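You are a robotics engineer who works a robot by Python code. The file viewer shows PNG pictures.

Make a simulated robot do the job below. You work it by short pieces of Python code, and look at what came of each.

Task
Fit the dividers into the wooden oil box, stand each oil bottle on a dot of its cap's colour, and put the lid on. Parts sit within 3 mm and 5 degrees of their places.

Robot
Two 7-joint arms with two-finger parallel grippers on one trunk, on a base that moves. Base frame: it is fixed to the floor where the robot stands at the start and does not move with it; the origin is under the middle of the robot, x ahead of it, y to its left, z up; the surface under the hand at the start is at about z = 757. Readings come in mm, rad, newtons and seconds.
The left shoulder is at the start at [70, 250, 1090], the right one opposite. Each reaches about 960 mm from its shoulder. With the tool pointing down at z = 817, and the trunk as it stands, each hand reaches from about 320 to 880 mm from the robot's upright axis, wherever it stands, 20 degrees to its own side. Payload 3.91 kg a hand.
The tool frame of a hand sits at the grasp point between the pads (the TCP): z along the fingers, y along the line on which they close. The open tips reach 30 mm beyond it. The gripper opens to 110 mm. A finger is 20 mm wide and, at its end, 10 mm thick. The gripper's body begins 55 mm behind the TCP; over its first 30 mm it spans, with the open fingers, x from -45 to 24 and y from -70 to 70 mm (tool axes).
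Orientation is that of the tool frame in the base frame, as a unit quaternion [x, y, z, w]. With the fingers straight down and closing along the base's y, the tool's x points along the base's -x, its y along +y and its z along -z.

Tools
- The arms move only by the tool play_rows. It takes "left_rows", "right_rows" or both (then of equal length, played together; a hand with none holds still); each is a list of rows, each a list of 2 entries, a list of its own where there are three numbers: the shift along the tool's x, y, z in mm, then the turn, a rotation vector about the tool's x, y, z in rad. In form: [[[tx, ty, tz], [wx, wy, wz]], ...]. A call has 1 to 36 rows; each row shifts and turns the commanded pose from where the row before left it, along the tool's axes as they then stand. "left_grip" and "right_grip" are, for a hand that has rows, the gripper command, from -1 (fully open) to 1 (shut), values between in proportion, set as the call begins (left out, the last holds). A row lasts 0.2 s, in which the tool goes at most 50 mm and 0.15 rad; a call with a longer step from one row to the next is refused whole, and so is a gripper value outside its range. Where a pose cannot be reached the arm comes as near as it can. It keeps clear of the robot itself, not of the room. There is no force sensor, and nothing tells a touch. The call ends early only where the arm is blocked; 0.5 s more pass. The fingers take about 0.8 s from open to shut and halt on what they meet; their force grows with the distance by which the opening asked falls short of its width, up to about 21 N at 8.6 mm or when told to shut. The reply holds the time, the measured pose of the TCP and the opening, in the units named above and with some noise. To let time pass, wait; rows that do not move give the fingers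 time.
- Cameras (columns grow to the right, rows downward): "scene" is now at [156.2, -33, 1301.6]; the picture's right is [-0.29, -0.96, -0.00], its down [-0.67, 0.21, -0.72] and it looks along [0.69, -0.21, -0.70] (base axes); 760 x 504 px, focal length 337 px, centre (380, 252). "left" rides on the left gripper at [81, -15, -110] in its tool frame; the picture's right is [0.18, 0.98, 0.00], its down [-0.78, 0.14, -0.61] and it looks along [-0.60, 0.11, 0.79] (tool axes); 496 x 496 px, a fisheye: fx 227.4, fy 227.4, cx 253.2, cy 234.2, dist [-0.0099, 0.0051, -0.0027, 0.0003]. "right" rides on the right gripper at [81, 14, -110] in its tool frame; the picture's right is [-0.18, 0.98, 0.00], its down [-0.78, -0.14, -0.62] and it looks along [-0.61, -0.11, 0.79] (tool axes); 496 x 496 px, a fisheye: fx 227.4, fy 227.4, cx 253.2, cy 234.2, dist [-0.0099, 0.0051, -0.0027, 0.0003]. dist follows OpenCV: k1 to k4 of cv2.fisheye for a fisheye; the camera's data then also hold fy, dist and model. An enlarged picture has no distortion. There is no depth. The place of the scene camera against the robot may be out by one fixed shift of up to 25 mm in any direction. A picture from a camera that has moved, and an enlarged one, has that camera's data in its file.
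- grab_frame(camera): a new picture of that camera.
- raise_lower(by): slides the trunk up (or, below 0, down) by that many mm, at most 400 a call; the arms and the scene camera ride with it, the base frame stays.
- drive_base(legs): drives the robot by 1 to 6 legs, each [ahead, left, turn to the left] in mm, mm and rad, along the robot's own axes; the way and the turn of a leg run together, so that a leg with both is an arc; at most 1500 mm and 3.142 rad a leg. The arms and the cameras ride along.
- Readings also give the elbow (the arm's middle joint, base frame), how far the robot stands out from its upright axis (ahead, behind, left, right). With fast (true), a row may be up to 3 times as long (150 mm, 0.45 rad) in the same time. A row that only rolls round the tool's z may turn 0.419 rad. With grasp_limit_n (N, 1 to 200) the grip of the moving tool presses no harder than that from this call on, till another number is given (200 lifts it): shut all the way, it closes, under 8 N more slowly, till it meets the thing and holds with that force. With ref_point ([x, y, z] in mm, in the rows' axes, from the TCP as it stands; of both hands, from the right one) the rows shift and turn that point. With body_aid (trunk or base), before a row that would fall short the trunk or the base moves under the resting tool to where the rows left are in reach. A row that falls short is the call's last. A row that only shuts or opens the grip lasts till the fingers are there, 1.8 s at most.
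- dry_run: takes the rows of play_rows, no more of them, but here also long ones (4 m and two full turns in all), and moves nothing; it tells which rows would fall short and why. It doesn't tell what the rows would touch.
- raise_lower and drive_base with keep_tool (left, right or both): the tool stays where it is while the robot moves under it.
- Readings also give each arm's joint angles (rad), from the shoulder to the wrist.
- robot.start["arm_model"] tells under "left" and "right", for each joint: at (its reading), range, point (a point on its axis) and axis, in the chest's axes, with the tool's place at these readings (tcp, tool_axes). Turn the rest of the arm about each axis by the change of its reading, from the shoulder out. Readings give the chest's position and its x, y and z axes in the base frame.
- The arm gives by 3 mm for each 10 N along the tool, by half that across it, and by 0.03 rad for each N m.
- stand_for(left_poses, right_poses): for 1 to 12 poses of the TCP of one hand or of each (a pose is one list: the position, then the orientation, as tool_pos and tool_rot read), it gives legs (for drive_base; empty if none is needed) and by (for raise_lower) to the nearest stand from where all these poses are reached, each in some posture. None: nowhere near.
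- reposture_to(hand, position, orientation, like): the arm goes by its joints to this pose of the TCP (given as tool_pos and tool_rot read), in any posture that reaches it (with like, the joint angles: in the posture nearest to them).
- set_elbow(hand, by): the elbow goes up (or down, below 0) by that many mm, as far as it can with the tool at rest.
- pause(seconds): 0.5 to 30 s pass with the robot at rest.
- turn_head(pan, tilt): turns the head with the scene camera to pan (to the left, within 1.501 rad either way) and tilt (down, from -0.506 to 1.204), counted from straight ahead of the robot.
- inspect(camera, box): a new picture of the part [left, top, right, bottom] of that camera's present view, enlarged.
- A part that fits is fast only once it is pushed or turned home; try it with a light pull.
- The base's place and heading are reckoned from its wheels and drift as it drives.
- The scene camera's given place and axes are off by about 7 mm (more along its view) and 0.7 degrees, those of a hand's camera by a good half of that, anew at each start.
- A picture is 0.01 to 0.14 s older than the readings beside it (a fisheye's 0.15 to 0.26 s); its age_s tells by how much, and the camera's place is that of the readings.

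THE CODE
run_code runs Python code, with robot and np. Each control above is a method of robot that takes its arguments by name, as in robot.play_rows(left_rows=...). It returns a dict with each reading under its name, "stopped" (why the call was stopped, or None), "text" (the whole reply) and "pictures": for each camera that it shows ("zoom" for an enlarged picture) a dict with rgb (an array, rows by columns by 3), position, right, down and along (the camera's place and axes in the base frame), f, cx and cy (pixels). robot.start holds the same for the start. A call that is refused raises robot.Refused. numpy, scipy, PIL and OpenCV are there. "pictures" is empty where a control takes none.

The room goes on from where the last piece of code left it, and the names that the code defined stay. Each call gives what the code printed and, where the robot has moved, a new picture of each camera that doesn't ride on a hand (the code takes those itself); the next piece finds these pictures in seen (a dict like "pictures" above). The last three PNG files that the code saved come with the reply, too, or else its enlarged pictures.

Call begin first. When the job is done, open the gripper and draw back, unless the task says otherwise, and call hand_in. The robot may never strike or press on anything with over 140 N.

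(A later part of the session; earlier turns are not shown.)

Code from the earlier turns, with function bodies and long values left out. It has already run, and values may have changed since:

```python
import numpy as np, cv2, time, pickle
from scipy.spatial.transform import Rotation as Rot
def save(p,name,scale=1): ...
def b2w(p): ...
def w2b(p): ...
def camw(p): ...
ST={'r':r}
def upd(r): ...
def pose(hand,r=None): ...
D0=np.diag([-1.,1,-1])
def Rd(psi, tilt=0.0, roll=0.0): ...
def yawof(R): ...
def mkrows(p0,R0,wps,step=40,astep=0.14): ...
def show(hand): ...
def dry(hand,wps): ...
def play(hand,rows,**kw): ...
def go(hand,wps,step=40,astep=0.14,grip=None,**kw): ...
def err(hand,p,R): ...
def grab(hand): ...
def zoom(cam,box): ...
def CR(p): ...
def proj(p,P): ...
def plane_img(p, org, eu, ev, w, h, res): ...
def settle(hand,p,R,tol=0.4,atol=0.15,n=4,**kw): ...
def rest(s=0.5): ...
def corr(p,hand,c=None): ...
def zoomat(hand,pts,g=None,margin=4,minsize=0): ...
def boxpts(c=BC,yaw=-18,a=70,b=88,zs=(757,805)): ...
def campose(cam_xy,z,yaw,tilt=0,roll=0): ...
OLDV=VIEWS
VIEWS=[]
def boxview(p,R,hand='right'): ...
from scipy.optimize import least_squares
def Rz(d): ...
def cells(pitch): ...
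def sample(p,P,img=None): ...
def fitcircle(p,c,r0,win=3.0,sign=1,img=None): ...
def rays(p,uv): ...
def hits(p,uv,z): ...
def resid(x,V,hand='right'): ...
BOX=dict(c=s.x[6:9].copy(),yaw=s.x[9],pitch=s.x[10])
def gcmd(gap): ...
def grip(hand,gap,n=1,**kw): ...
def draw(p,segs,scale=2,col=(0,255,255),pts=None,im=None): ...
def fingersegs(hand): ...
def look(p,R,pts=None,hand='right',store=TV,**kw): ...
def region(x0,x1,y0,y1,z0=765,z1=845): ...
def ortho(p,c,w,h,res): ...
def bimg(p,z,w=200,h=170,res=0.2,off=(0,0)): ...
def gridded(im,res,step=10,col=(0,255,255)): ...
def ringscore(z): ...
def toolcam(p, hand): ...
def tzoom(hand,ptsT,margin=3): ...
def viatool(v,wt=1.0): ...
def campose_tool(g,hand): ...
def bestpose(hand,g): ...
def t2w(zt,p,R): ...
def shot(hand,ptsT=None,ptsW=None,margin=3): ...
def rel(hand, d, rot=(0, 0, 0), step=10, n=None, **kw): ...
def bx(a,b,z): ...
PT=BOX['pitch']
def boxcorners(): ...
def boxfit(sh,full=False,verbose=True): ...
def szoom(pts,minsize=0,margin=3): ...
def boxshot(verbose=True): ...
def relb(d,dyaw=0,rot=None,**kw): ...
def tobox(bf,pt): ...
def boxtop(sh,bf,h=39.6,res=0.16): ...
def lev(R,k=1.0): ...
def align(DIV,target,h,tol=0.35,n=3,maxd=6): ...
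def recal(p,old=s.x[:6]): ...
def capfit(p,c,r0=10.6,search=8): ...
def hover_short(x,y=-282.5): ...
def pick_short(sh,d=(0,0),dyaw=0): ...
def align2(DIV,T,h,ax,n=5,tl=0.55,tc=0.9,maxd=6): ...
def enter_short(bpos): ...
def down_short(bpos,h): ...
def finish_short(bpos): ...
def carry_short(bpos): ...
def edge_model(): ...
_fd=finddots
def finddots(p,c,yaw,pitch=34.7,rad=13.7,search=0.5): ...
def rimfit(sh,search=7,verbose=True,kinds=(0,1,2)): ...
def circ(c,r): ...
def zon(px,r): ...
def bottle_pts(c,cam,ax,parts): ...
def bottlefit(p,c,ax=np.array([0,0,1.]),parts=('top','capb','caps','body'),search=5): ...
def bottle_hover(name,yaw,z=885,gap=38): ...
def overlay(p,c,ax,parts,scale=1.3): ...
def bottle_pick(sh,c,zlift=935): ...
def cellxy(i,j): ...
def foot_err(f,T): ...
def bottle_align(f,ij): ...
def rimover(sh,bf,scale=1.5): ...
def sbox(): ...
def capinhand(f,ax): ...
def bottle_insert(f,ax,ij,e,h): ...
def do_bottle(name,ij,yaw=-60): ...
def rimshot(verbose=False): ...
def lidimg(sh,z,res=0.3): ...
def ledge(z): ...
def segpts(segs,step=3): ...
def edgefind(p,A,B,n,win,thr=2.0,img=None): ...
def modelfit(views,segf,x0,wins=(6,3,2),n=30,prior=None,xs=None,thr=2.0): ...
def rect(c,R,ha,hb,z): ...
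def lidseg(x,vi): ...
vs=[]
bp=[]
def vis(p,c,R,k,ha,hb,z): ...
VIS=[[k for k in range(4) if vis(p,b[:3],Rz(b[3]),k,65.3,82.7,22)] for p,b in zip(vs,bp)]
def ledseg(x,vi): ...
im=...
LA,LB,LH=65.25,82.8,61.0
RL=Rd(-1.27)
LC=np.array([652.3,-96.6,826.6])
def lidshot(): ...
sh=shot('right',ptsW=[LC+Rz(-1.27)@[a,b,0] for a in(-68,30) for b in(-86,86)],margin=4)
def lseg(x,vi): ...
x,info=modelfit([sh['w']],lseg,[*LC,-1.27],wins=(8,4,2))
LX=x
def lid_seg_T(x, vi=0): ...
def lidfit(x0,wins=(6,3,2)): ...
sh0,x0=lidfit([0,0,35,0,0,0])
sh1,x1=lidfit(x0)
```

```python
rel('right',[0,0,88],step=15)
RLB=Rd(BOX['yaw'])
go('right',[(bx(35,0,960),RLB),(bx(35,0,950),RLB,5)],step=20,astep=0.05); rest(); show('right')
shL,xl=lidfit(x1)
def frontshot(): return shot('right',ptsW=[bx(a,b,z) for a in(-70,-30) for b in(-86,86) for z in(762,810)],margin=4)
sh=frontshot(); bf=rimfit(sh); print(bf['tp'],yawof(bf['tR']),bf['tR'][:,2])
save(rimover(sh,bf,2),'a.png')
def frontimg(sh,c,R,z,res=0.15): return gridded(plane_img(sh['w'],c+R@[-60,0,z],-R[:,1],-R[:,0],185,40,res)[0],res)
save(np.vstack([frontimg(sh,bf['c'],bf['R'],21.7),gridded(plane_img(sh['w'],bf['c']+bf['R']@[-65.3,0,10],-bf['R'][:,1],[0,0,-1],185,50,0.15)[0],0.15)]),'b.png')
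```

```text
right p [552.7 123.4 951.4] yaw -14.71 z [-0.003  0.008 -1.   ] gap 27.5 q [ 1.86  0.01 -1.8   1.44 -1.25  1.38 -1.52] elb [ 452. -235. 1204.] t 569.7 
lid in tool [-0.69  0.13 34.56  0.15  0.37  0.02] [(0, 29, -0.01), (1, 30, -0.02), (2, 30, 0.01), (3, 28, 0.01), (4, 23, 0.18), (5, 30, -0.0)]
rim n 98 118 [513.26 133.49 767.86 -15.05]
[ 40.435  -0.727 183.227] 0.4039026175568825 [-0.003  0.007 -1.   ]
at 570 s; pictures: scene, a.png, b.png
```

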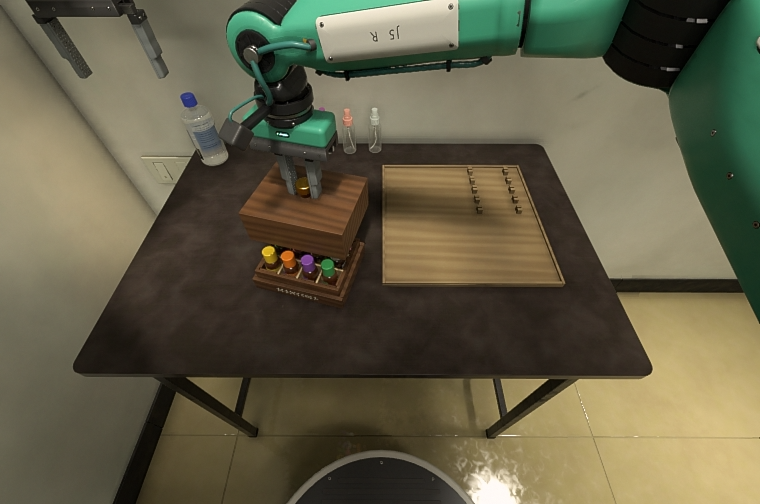

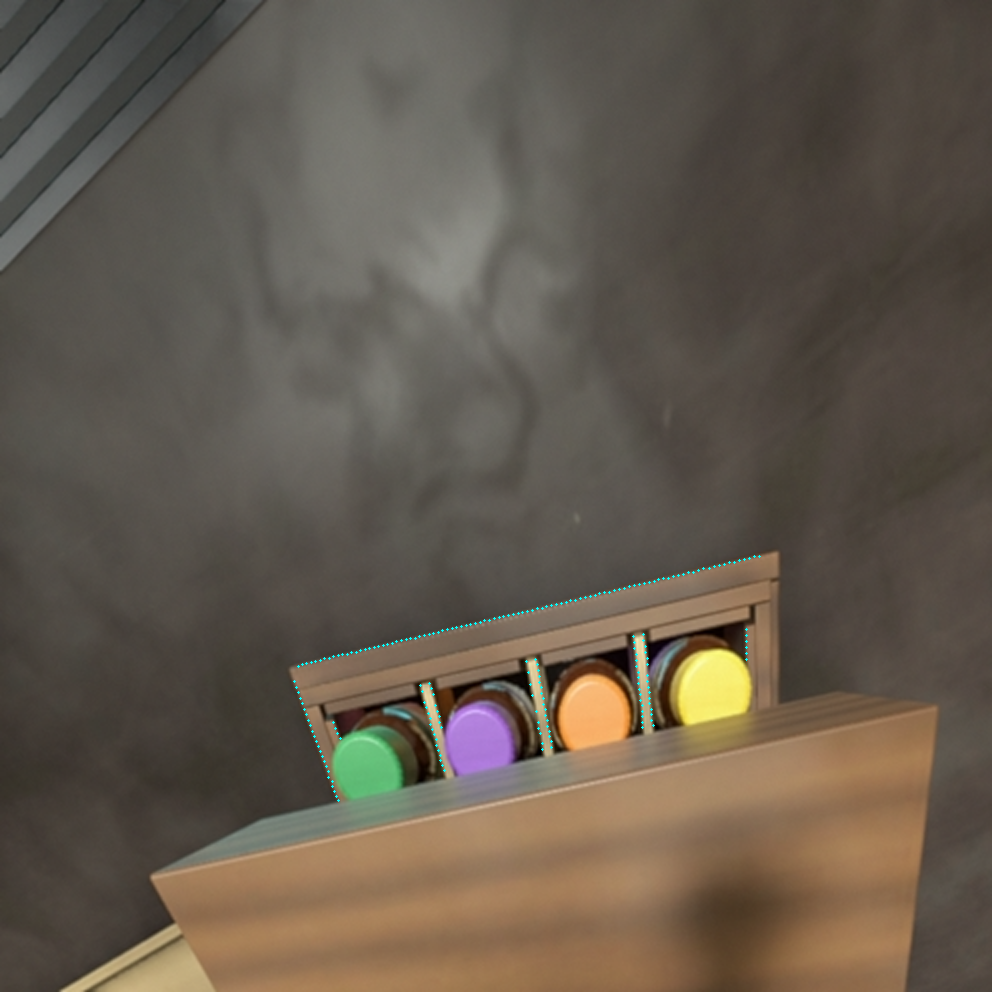

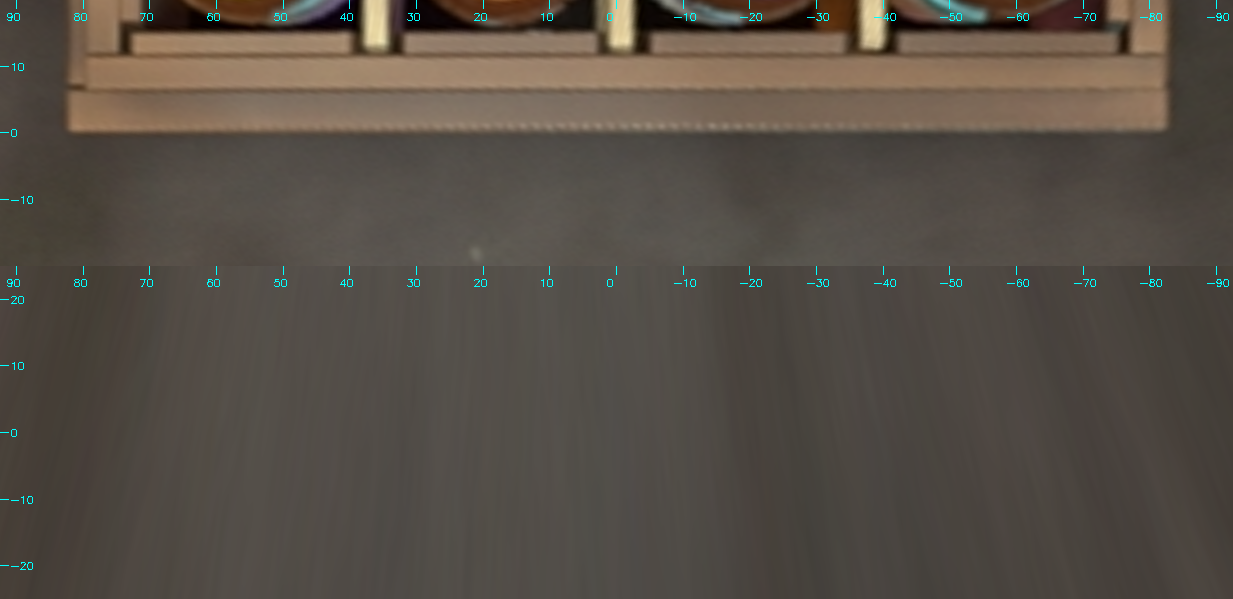

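```python
def front_seg(x,L=25,neck=True):
    c=np.array(x[:3]); R=Rz(x[3]); q=lambda a,b,z:c+R@[a,b,z]
    S=[(q(-65.3,-80,21.7),q(-65.3,80,21.7)),(q(-65,82.7,21.7),q(-65+L,82.7,21.7)),(q(-65,-82.7,21.7),q(-65+L,-82.7,21.7))]
    if neck: S+=[(q(-53.6,-68,39.6),q(-53.6,68,39.6)),(q(-58.6,-72,39.6),q(-58.6,72,39.6))]
    return S
xb,info=modelfit([sh['w']],lambda x,vi:front_seg(x),[*BOX['c'],BOX['yaw']],wins=(3,2,1.5)); print(xb,info)
sv=frontimg(sh,xb[:3],Rz(xb[3]),21.7); sv2=frontimg(sh,xb[:3],Rz(xb[3]),39.6)
save(np.vstack([sv,sv2]),'b.png')
def lid_in_box(sh,xl,xb):
    Rl=sh['R']@Rot.from_rotvec(np.radians(xl[3:6])).as_matrix()@D0; top=sh['p']+sh['R']@xl[:3]; Rb_=Rz(xb[3])
    bot=Rb_.T@(top+Rl@[0,0,-LH]-xb[:3]); rv=np.degrees(Rot.from_matrix(Rb_.T@Rl).as_rotvec()); return bot,rv
print(lid_in_box(sh,xl,xb))
```

```text
[518.598 131.517 766.533 -15.243] [(0, 0, 27, 0.12), (0, 1, 12, 0.09), (0, 2, 12, -0.06), (0, 3, 14, 0.69), (0, 4, 22, -0.49)]
(array([34.761,  0.578, 88.996]), array([0.263, 0.548, 0.582]))
at 570 s; pictures: b.png
```

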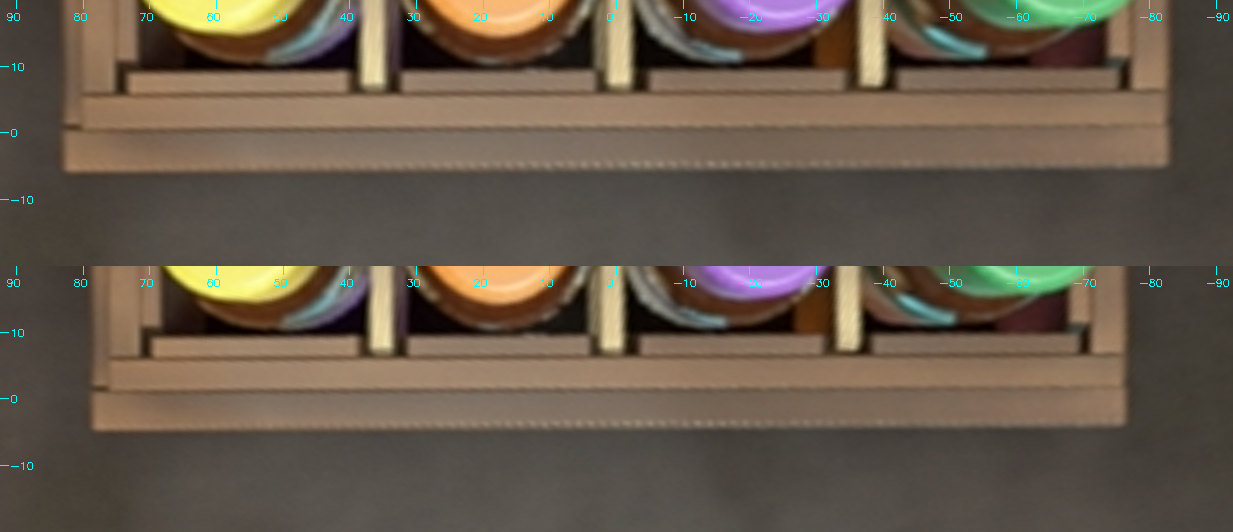

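```python
xb,info=modelfit([sh['w']],lambda x,vi:front_seg(x,neck=False),[*BOX['c'],BOX['yaw']],wins=(3,2,1.5)); print(xb,info)
bot,rv=lid_in_box(sh,xl,xb); print(bot,rv)
def lidmove(bot,rv,target,gain=1.0,rgain=0.8,step=6):
    rot=-rv*rgain; dbot=Rot.from_rotvec(np.radians(rot)).apply([0,0,-95.5])-[0,0,-95.5]
    d=(np.asarray(target,float)-bot); d[:2]*=gain; relb(d-dbot,rot=rot,step=step); rest()
lidmove(bot,rv,[4,0,86],step=10); show('right')
shL,xl=lidfit(xl); sh=frontshot()
xb,info=modelfit([sh['w']],lambda x,vi:front_seg(x,L=6,neck=False),[*BOX['c'],BOX['yaw']],wins=(4,2,1.5)); print(xb,info)
bot,rv=lid_in_box(sh,xl,xb); print(bot,rv)
save(np.vstack([frontimg(sh,xb[:3],Rz(xb[3]),21.7)]),'b.png'); save(szoom([bx(a_,b_,z) for a_ in(-66,66) for b_ in(-84,84) for z in(760,880)],minsize=126),'a.png',1.5)
```

```text
[518.513 131.733 766.483 -15.045] [(0, 0, 30, -0.04), (0, 1, 12, 0.02), (0, 2, 12, -0.09)]
[34.901  0.272 89.047] [0.264 0.548 0.384]
right p [521.9 132.4 946.4] yaw -15.07 z [ 0.006  0.001 -1.   ] gap 27.5 q [ 1.87 -0.   -1.8   1.51 -1.26  1.37 -1.43] elb [ 454. -229. 1205.] t 571.4 
lid in tool [-0.68  0.21 34.54  0.27  0.36  0.  ] [(0, 29, -0.07), (1, 30, -0.01), (2, 29, 0.0), (3, 15, 0.06), (4, 27, 0.01), (5, 30, 0.03)]
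[517.672 131.865 765.885 -15.788] [(0, 0, 16, -0.03), (0, 1, 3, 0.06), (0, 2, 3, -0.1)]
[ 4.758  1.684 84.843] [-0.114  0.15   0.795]
at 571 s; pictures: scene, b.png, a.png
```

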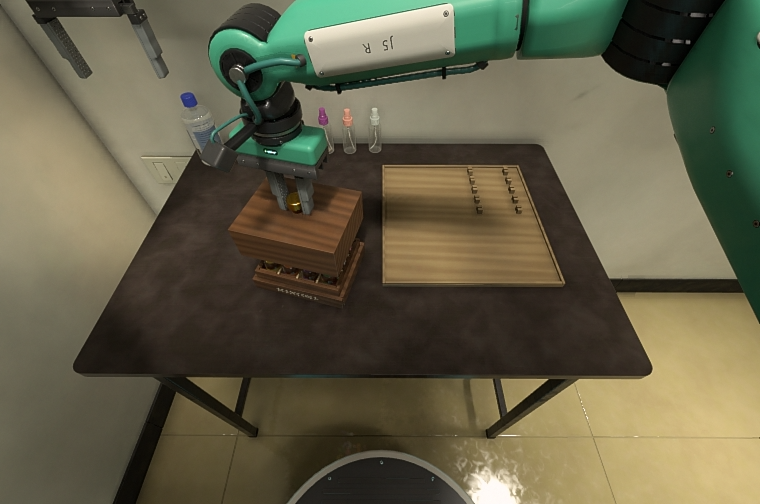

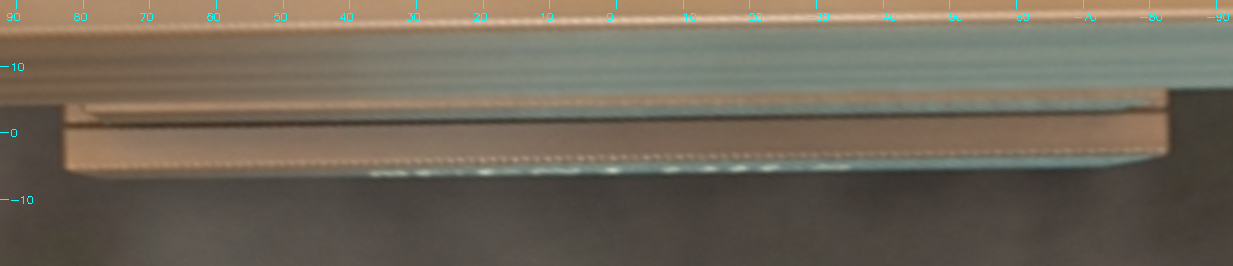

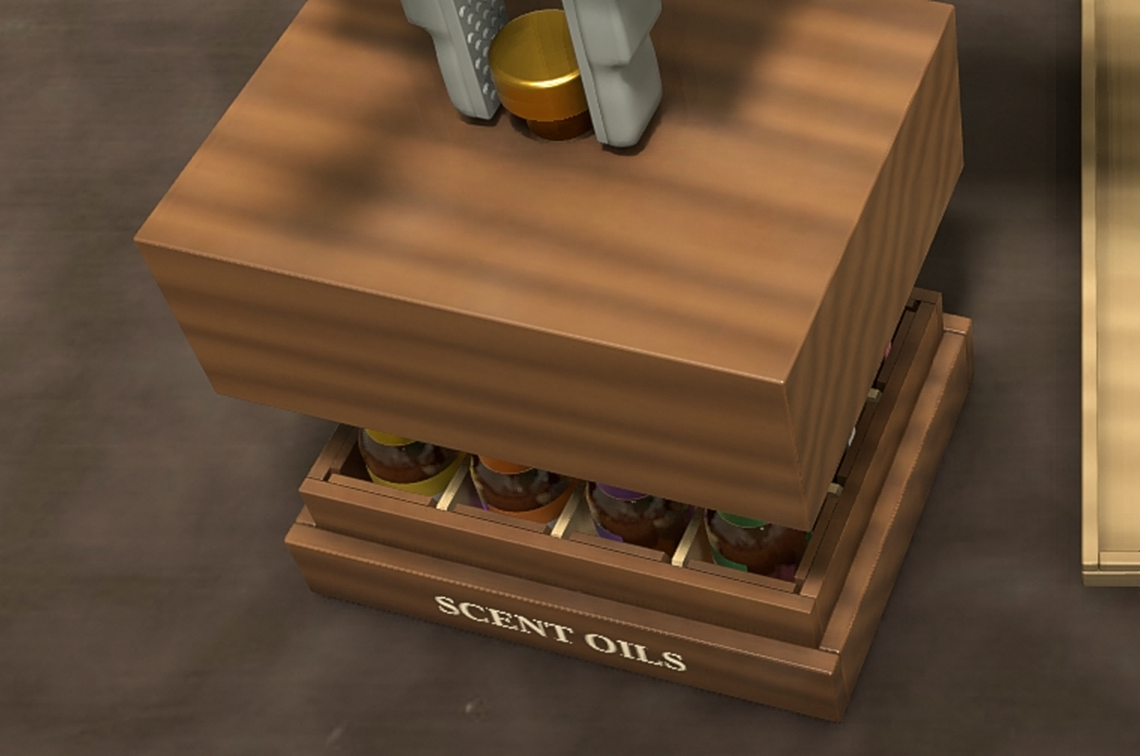

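```python
def front_seg2(x,L=3):
    c=np.array(x[:3]); R=Rz(x[3]); q=lambda a,b,z:c+R@[a,b,z]
    return [(q(-65.3,-78,-8.3),q(-65.3,78,-8.3)),(q(-65,82.7,21.7),q(-65+L,82.7,21.7)),(q(-65,-82.7,21.7),q(-65+L,-82.7,21.7))]
def measure_lid(L=3):
    global xl
    shL,xl=lidfit(xl); sh=shot('right',ptsW=[bx(a,b,z) for a in(-68,-58) for b in(-86,86) for z in(757,790)],margin=4)
    # coarse: start from outside so the first edge is the silhouette
    xb,info=modelfit([sh['w']],lambda x,vi:front_seg2(x,L),[*BOX['c'],BOX['yaw']],wins=(4,2,1.5),prior=lambda x:[(x[2]-765.5)/0.7,(x[3]+15.02)/0.05]); print('box',xb.round(2),info)
    bot,rv=lid_in_box(sh,xl,xb); print('lid bottom',bot.round(2),'rot',rv.round(2))
    return sh,xb,bot,rv
xb,info=modelfit([sh['w']],lambda x,vi:front_seg2(x,6),[*xb[:3],-15.02],wins=(3,2,1.5)); print(xb,info); bot,rv=lid_in_box(sh,xl,xb); print(bot,rv)
relb([2.5-bot[0],-bot[1],47-bot[2]],step=5); rest(); show('right')
sh,xb,bot,rv=measure_lid(4)
def endviews(xb,z=21.7):
    ims=[]
    for sg in(1,-1):
        c=xb[:3]+Rz(xb[3])@[-64,sg*78,z]; s_=shot('right',ptsW=[c+[dx,dy,0] for dx in(-14,14) for dy in(-14,14)])
        ims.append(gridded(plane_img(s_['w'],c,-Rz(xb[3])[:,1],-Rz(xb[3])[:,0],36,18,0.06)[0],0.06,2))
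    return np.hstack(ims)
im1=frontimg(sh,xb[:3],Rz(xb[3]),21.7); im2=endviews(xb)
save(np.vstack([im1[:,:im2.shape[1]],im2]),'b.png'); save(szoom([bx(a_,b_,z) for a_ in(-66,66) for b_ in(-84,84) for z in(760,840)],minsize=126),'a.png',1.5)
```

```text
[518.656 132.406 765.873 -15.062] [(0, 0, 30, 0.0), (0, 1, 3, 0.06), (0, 2, 3, -0.06)]
[ 3.97   0.845 84.855] [-0.113  0.151  0.068]
right p [519.5 130.9 909.6] yaw -14.96 z [ 0.006  0.001 -1.   ] gap 27.5 q [ 1.83 -0.01 -1.85  1.52 -1.3   1.31 -1.42] elb [ 454. -226. 1192.] t 573.8 
lid in tool [-0.69  0.23 34.54  0.3   0.37  0.03] [(0, 29, -0.11), (1, 30, -0.02), (2, 30, -0.01), (3, 27, 0.0), (4, 27, 0.01), (5, 30, 0.0)]
box [519.18 132.68 765.29 -15.07] [(0, 0, 30, 0.07), (0, 1, 3, -0.08), (0, 2, 3, 0.09)]
lid bottom [ 2.33 -0.49 48.27] rot [-0.06  0.07  0.03]
at 574 s; pictures: scene, b.png, a.png
```

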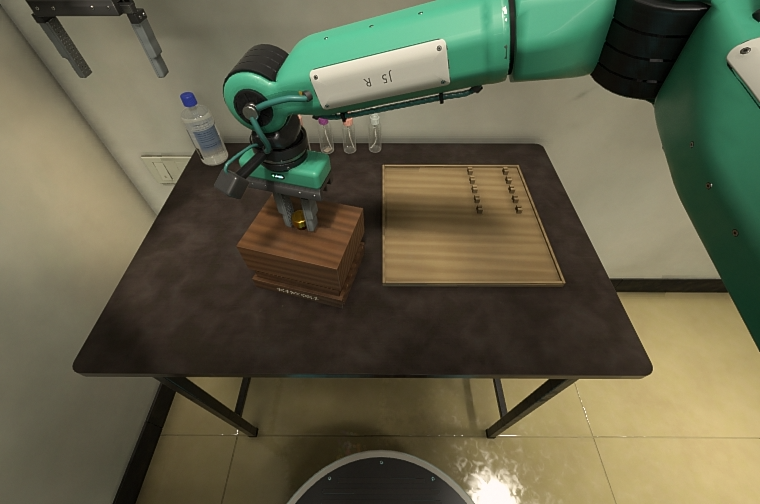

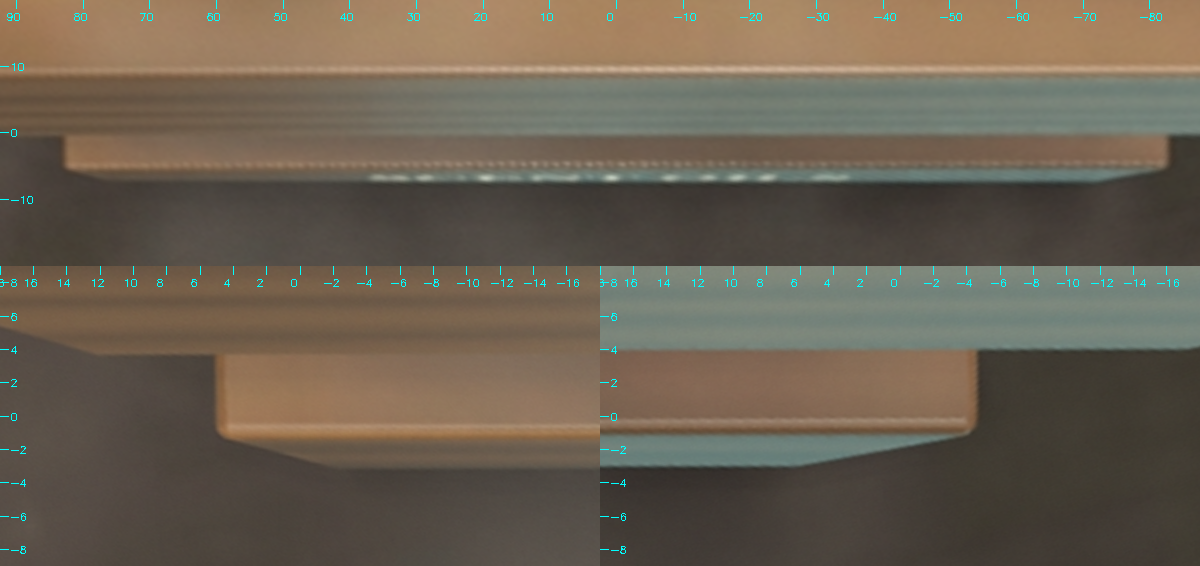

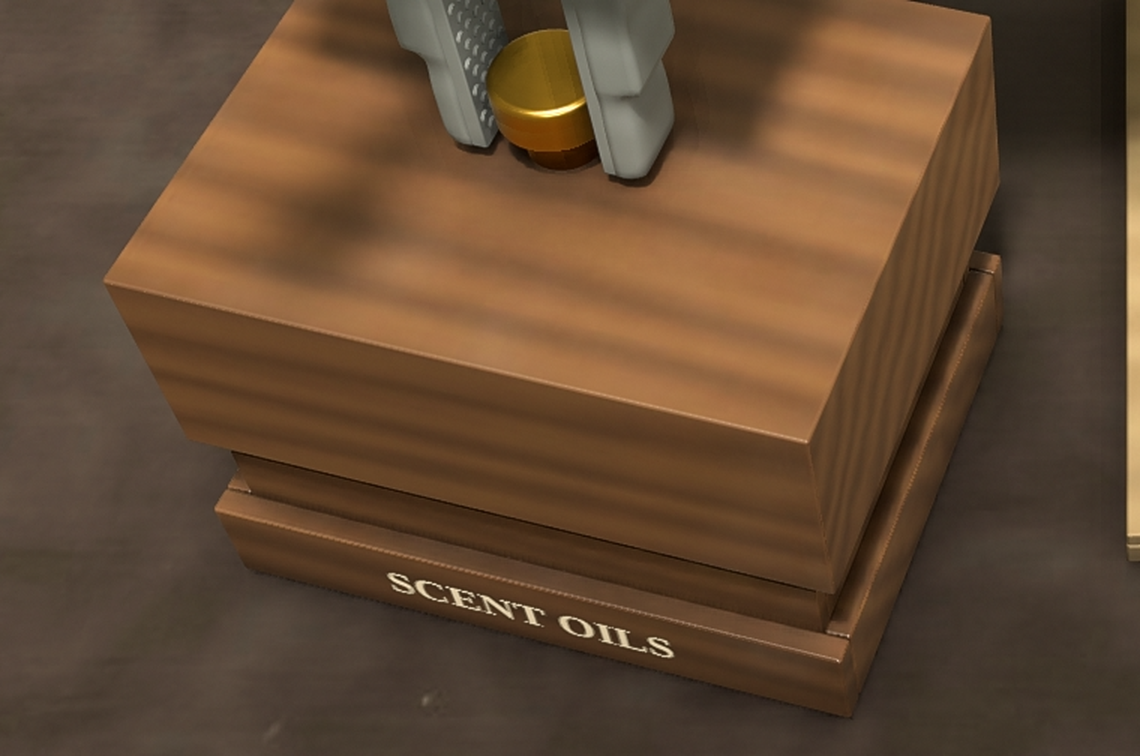

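```python
relb([-bot[0],-bot[1]*0.8,43-bot[2]],step=3); rest()
for k in range(4):
    sh,xb,bot,rv=measure_lid(1.8)
    if abs(bot[:2]).max()<0.4: break
    relb([-0.6*bot[0],-0.6*bot[1],0]); rest()
im1=frontimg(sh,xb[:3],Rz(xb[3]),21.7); im2=endviews(xb)
save(np.vstack([im1[:,:im2.shape[1]],im2]),'b.png'); save(szoom([bx(a_,b_,z) for a_ in(-66,66) for b_ in(-84,84) for z in(760,840)],minsize=126),'a.png',1.5)
```

```text
lid in tool [-0.62  0.09 34.44  0.1   0.28  0.  ] [(0, 30, 0.03), (1, 30, -0.0), (2, 30, -0.02), (3, 25, 0.27), (4, 25, 0.14), (5, 25, -0.13)]
box [1562.53 4035.9   765.5   -15.03] [(0, 0, 28, 0.0)]
lid bottom [    3.47 -4040.83    42.91] rot [0.13 0.04 0.09]
lid in tool [ 2.79 25.57 19.86 33.66  1.35  2.64] [(0, 27, -0.02), (1, 3, -0.03), (2, 6, -0.03), (3, 12, 0.17), (4, 9, -0.04), (5, 0, -0.54)]
box [519.74 130.45 765.5  -15.01] [(0, 0, 7, -0.06), (0, 1, 1, -0.0)]
lid bottom [ -4.92 141.84  67.28] rot [-34.34   0.87  -2.96]
lid in tool [ 3.95 27.72 14.   35.84  3.38  4.39] [(0, 8, 0.06), (1, 5, 0.07), (2, 6, -0.08), (3, 7, 0.07), (4, 9, 0.34), (5, 16, 0.09)]
box [1032.4  2041.11  765.51  -15.  ] [(0, 0, 9, 0.01)]
lid bottom [   -7.34 -1918.25    73.8 ] rot [-35.12   2.98  -4.7 ]
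lid in tool [ 4.6  26.88 15.68 33.61  3.19  3.2 ] [(0, 28, -0.03), (1, 10, 0.03), (2, 6, 0.17), (3, 9, -0.4), (4, 5, -1.02), (5, 5, 0.08)]
box [518.56 130.83 765.5  -15.01] [(0, 0, 2, 0.02), (0, 1, 3, 0.03)]
lid bottom [ -4.54 141.66  69.48] rot [-34.45   2.69  -3.45]
at 590 s; pictures: scene, b.png, a.png
```

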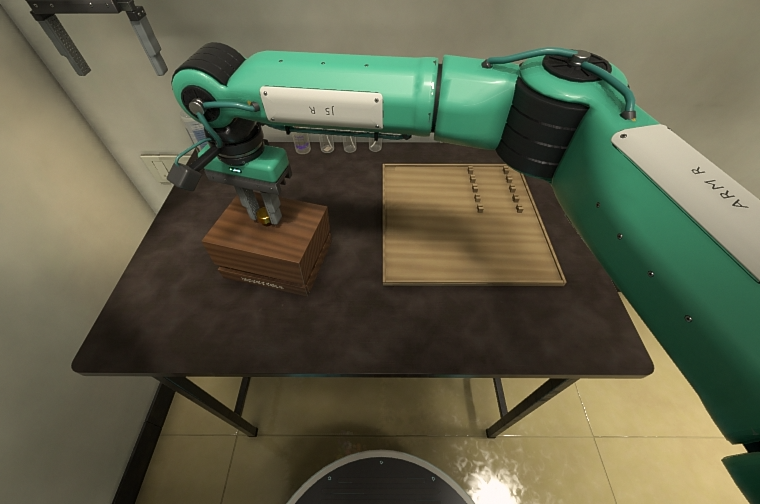

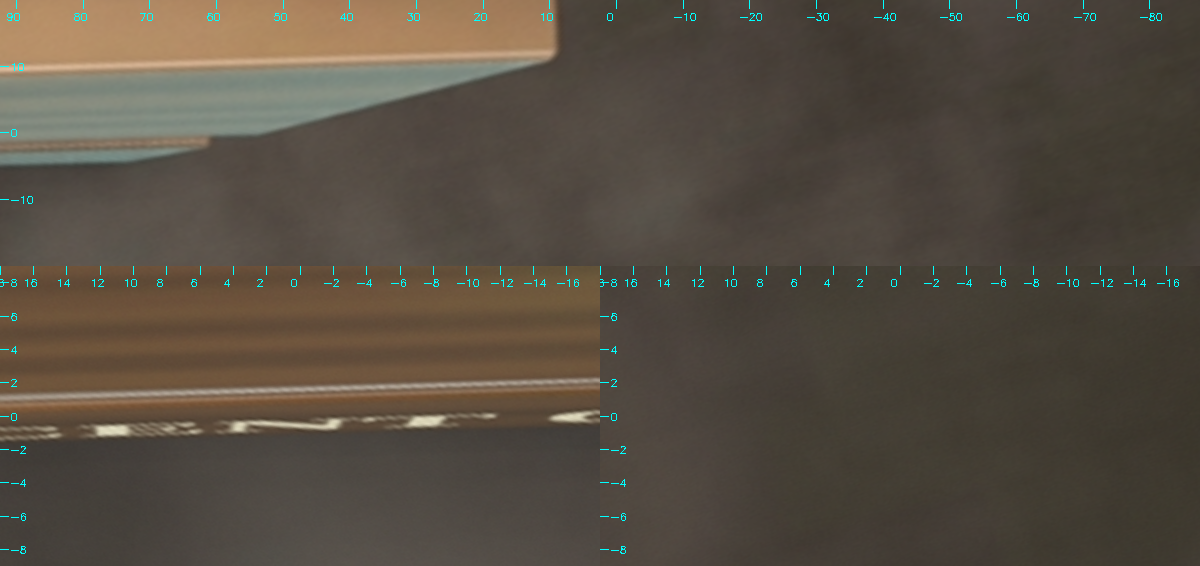

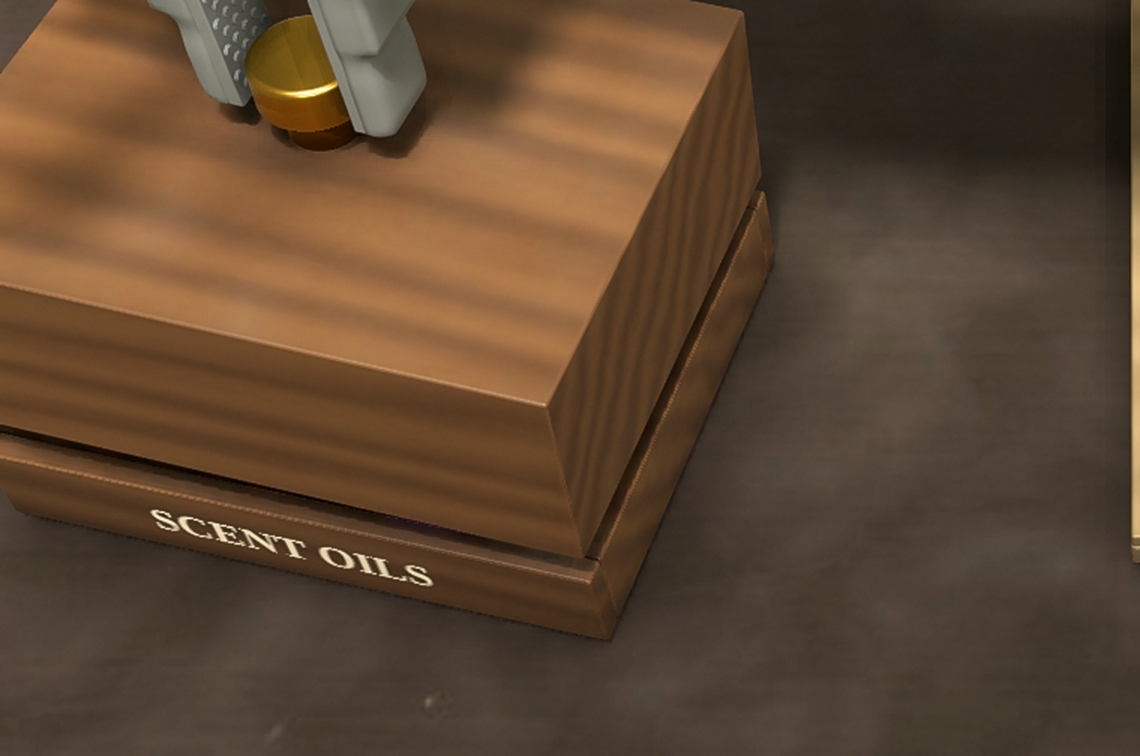

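```python
_relb=relb
def relb(d,dyaw=0,rot=None,lim=8,**kw):
    assert np.linalg.norm(np.asarray(d,float)[:2])<=lim and abs(d[2])<=60, 'move too large'
    return _relb(d,dyaw,rot,**kw)
print(ST['r']['text']); show('right'); show('left')
g=grab('right'); save(g,'a.png',1.8)
p,R=pose('right')
save(szoom([[p[0]+a_,p[1]+b_,z] for a_ in(-90,90) for b_ in(-110,110) for z in(757,900)],minsize=126),'b.png',1.6)
save(grab('left'),'c.png',1.6)
```

```text
time_s: 589.9
left_tool_pos: [1039.9, 104.6, 1069.6]
left_tool_rot: [0.245, 0.97, -0.002, 0.0]
left_finger_gap: 110.0
left_joint angles: [1.805, 0.815, -1.491, 1.222, -1.504, 1.854, -2.717]
left_elbow: [802.7, 379.6, 1157.0]
right_tool_pos: [812.9, -6.9, 901.6]
right_tool_rot: [0.37, 0.929, 0.003, 0.006]
right_finger_gap: 27.5
right_joint angles: [1.593, -0.143, -1.583, 1.288, -1.559, 1.55, -1.447]
right_elbow: [567.0, -291.3, 1100.6]
trunk travel left (down, up): [-528.0, 412.0]
robot x, y, heading: [242.3, 79.3, -0.492]
stands out: [740.0, 290.0, 601.0, 315.0]
chest position: [250.2, 78.8, 1089.4]
chest axes: [[0.8799, -0.4752, -0.0049], [0.4752, 0.8799, -0.0025], [0.0055, -0.0001, 1.0]]
head pan, tilt: [0.0, 0.902]
right p [540.1 195.1 901.6] yaw -15.07 z [ 0.011  0.007 -1.   ] gap 27.5 q [ 1.59 -0.14 -1.58  1.29 -1.56  1.55 -1.45] elb [ 459. -172. 1101.] t 589.9 
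left p [ 686.9  401.  1069.6] yaw 0.01 z [ 0.001 -0.004 -1.   ] gap 110.0 q [ 1.8   0.82 -1.49  1.22 -1.5   1.85 -2.72] elb [ 347.  530. 1157.] t 589.9
at 590 s; pictures: a.png, b.png, c.png
```

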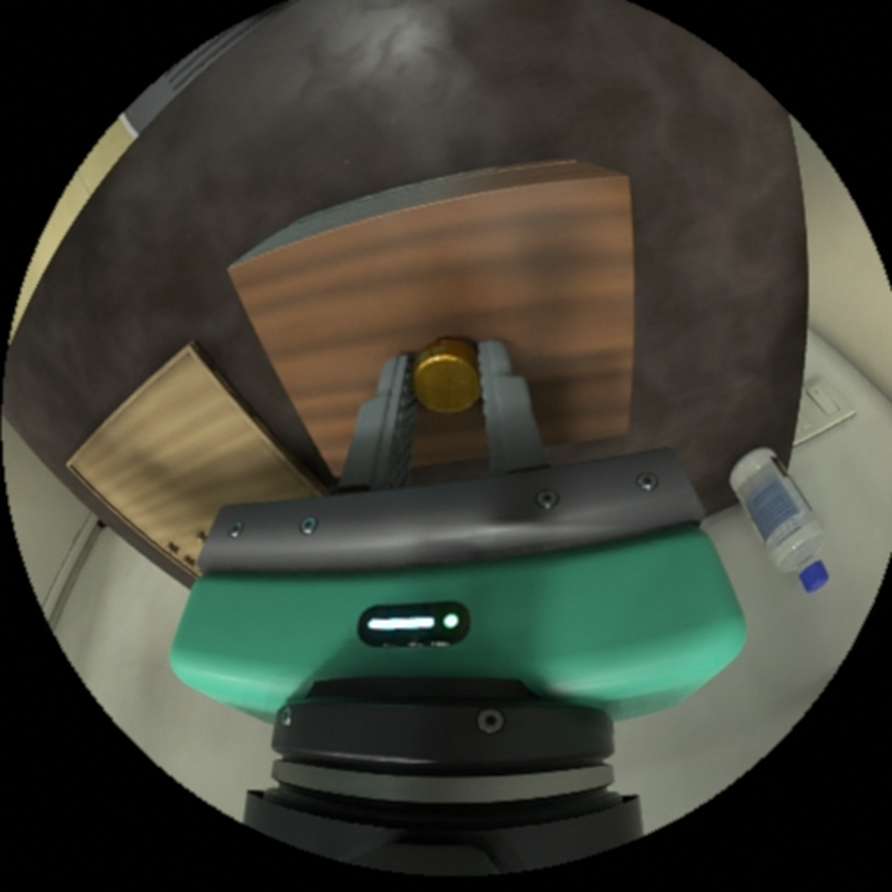

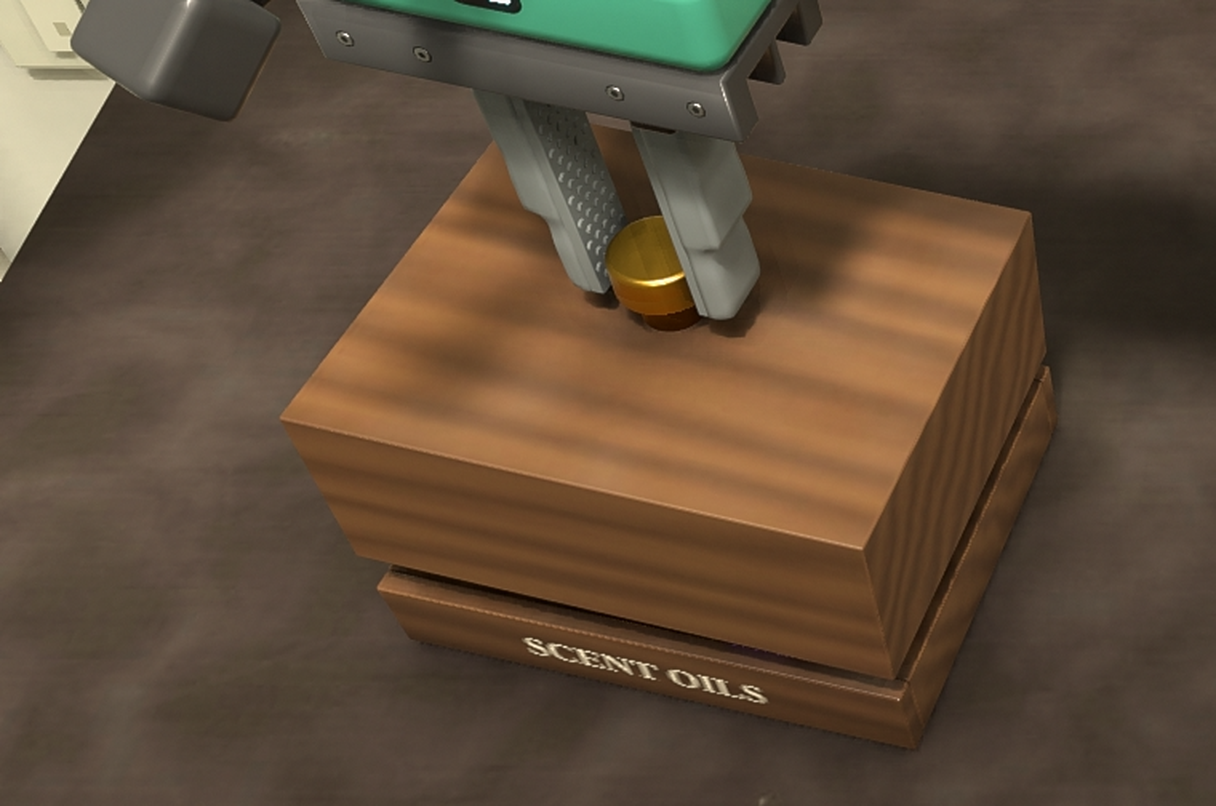

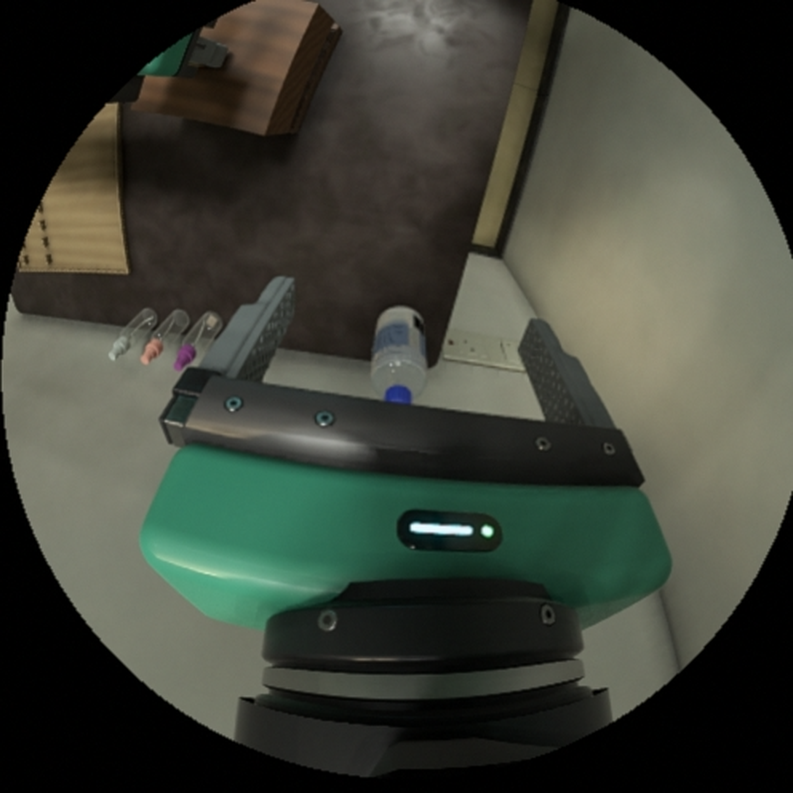

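```python
shL=lidshot()
best=None
for z0 in(35,38,41):
    for ry in(-2,0,2):
        x,info=modelfit([shL['t']],lid_seg_T,[-0.6,0,z0,0,ry,0],wins=(10,5,2),xs=[1,1,1,.5,.5,.5],prior=lambda x:[x[0]/3,x[1]/2,(x[2]-38)/5,x[3]/3,x[4]/3,x[5]/3])
        n=sum(i[2] for i in info)
        if best is None or n>best[0]: best=(n,x,info)
print(best); xl=best[1]
Rl=shL['R']@Rot.from_rotvec(np.radians(xl[3:6])).as_matrix()@D0; top=shL['p']+shL['R']@xl[:3]
print('top',top,'bottom',top+Rl@[0,0,-LH],np.degrees(Rot.from_matrix(Rl).as_rotvec()))
save(draw(shL['t'],lid_seg_T(xl),2),'a.png')
gl=grab('left'); zl=zoomat('left',[[538+a_,200+b_,z] for a_ in(-85,85) for b_ in(-100,100) for z in(757,860)],gl); save(zl,'b.png',2)
```

```text
(148, array([ 0.728,  0.621, 41.133, -1.494,  2.176, -1.694]), [(0, 0, 30, -0.02), (0, 1, 30, -0.01), (0, 2, 30, 0.01), (0, 3, 6, 1.19), (0, 4, 28, 0.01), (0, 5, 24, -0.13)])
top [540.019 196.205 859.953] bottom [538.802 198.761 799.019] [  2.258   1.418 -13.323]
at 590 s; pictures: a.png, b.png
```

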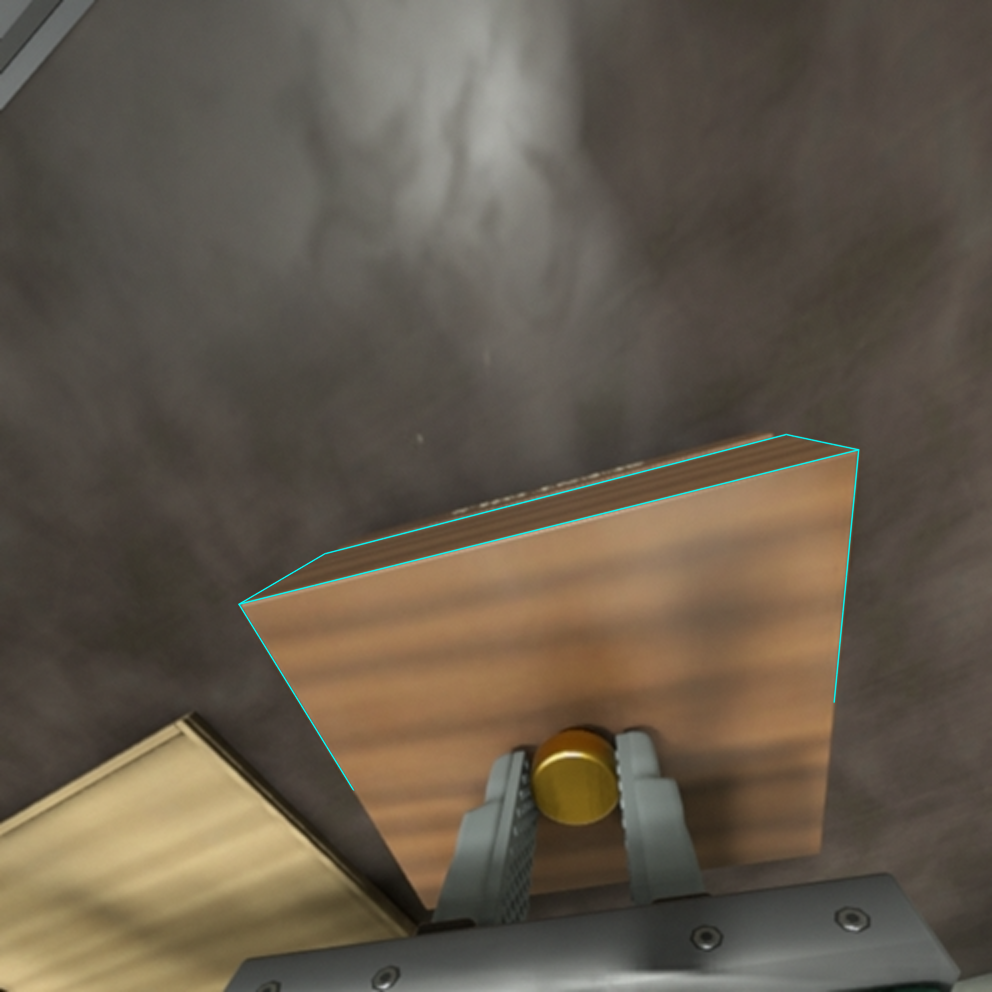

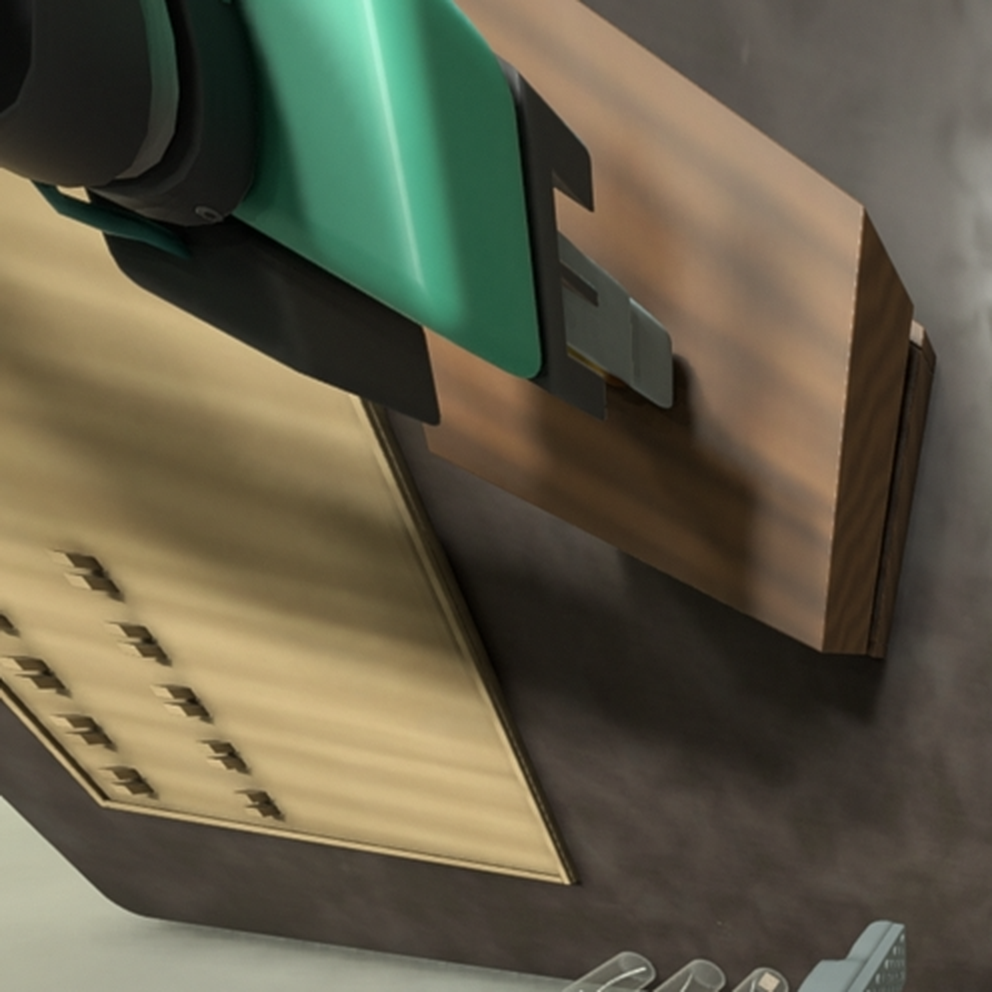

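```python
def lidstate():
    global xl
    sh=lidshot(); x,info=modelfit([sh['t']],lid_seg_T,xl,wins=(10,5,2),xs=[1,1,1,.5,.5,.5],prior=lambda x:[x[0]/3,x[1]/2,(x[2]-38)/8,x[3]/3,x[4]/3,x[5]/3])
    n=[i[2] for i in info]; assert sum(n)>100 and abs(x[3:]).max()<6,(x,info)
    xl=x; Rl=sh['R']@Rot.from_rotvec(np.radians(xl[3:6])).as_matrix()@D0; top=sh['p']+sh['R']@xl[:3]
    bot=top+Rl@[0,0,-LH]; tilt=lev(-Rl); yaw=np.degrees(np.arctan2(Rl[1,0],Rl[0,0]))
    print('lid in tool',xl.round(2),n,'| bottom',bot.round(1),'tilt fix',np.degrees([Rl[1,2],-Rl[0,2]]).round(2),'yaw %.2f'%yaw,'tool',sh['p'].round(1))
    return sh,bot,Rl
sh,bot,Rl=lidstate()
rot=0.85*np.degrees([Rl[1,2],-Rl[0,2],0]); r_=sh['p']-bot; d=Rot.from_rotvec(np.radians(rot)).apply(r_)-r_; print(rot,d)
assert np.linalg.norm(d)<7
rel('right',d,rot=rot,step=1.5); rest()
sh,bot,Rl=lidstate()
rel('right',[0,0,-6],step=1.5,grip=1.0,grasp_limit_n=9); rest(); show('right')
sh,bot,Rl=lidstate()
def sview(c,zt=900): return szoom([[c[0]+a_,c[1]+b_,z] for a_ in(-85,85) for b_ in(-100,100) for z in(757,zt-40)],minsize=126)
save(sview(bot),'b.png',1.5)
```

```text
lid in tool [ 0.73  0.62 41.11 -1.5   2.16 -1.69] [30, 30, 30, 5, 28, 25] | bottom [538.8 198.8 799. ] tilt fix [-2.4  -1.13] yaw -13.30 tool [540.1 195.1 901.1]
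[-2.043 -0.962  0.   ] [-1.713  3.64   0.073]
lid in tool [ 0.8   0.7  41.16 -1.72  2.43 -1.66] [30, 30, 30, 6, 28, 26] | bottom [538.9 197.9 798.9] tilt fix [-0.67 -0.54] yaw -13.35 tool [539.1 197.4 901.1]
right p [538.8 197.1 895.7] yaw -15.09 z [ 0.026 -0.031 -0.999] gap 28.0 q [ 1.6  -0.17 -1.61  1.27 -1.57  1.57 -1.44] elb [ 461. -164. 1098.] t 592.9 
lid in tool [ 0.95  1.2  41.71 -2.54  3.15 -1.61] [29, 30, 30, 9, 29, 30] | bottom [538.  198.5 792.4] tilt fix [-1.39 -0.96] yaw -13.34 tool [538.5 197.  895.1]
at 593 s; pictures: scene, b.png
```

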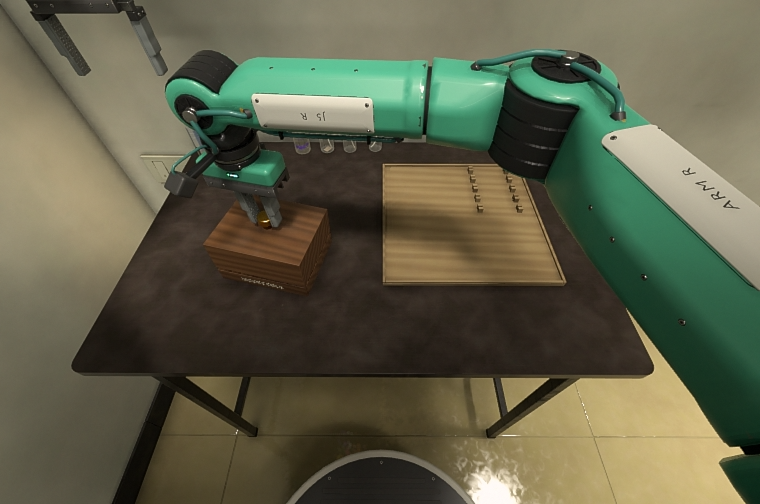

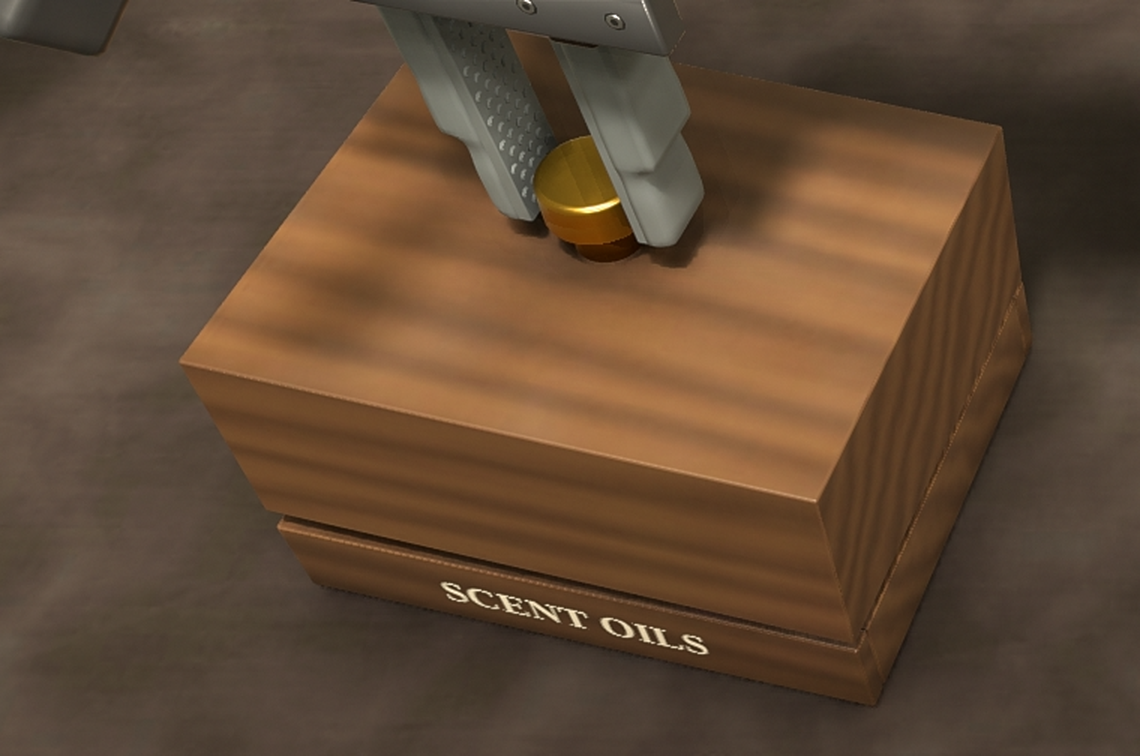

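```python
rel('right',[0,0.5,-6.5],step=1.3); rest(); sh,bot,Rl=lidstate()
grip('right',40,n=2,grasp_limit_n=200); rest(); sh,bot,Rl=lidstate()
save(sview(bot),'b.png',1.5)
```

```text
lid in tool [ 0.8   0.46 41.43 -1.93  2.15 -1.69] [30, 30, 30, 9, 28, 25] | bottom [539.1 198.8 788.1] tilt fix [-0.54 -0.06] yaw -13.28 tool [538.7 198.9 890.6]
lid in tool [ 1.08  2.08 39.85 -1.84  2.4  -1.65] [29, 30, 30, 9, 29, 30] | bottom [538.8 198.7 787.1] tilt fix [-0.04 -0.44] yaw -13.39 tool [538.7 198.  888. ]
at 596 s; pictures: scene, b.png
```

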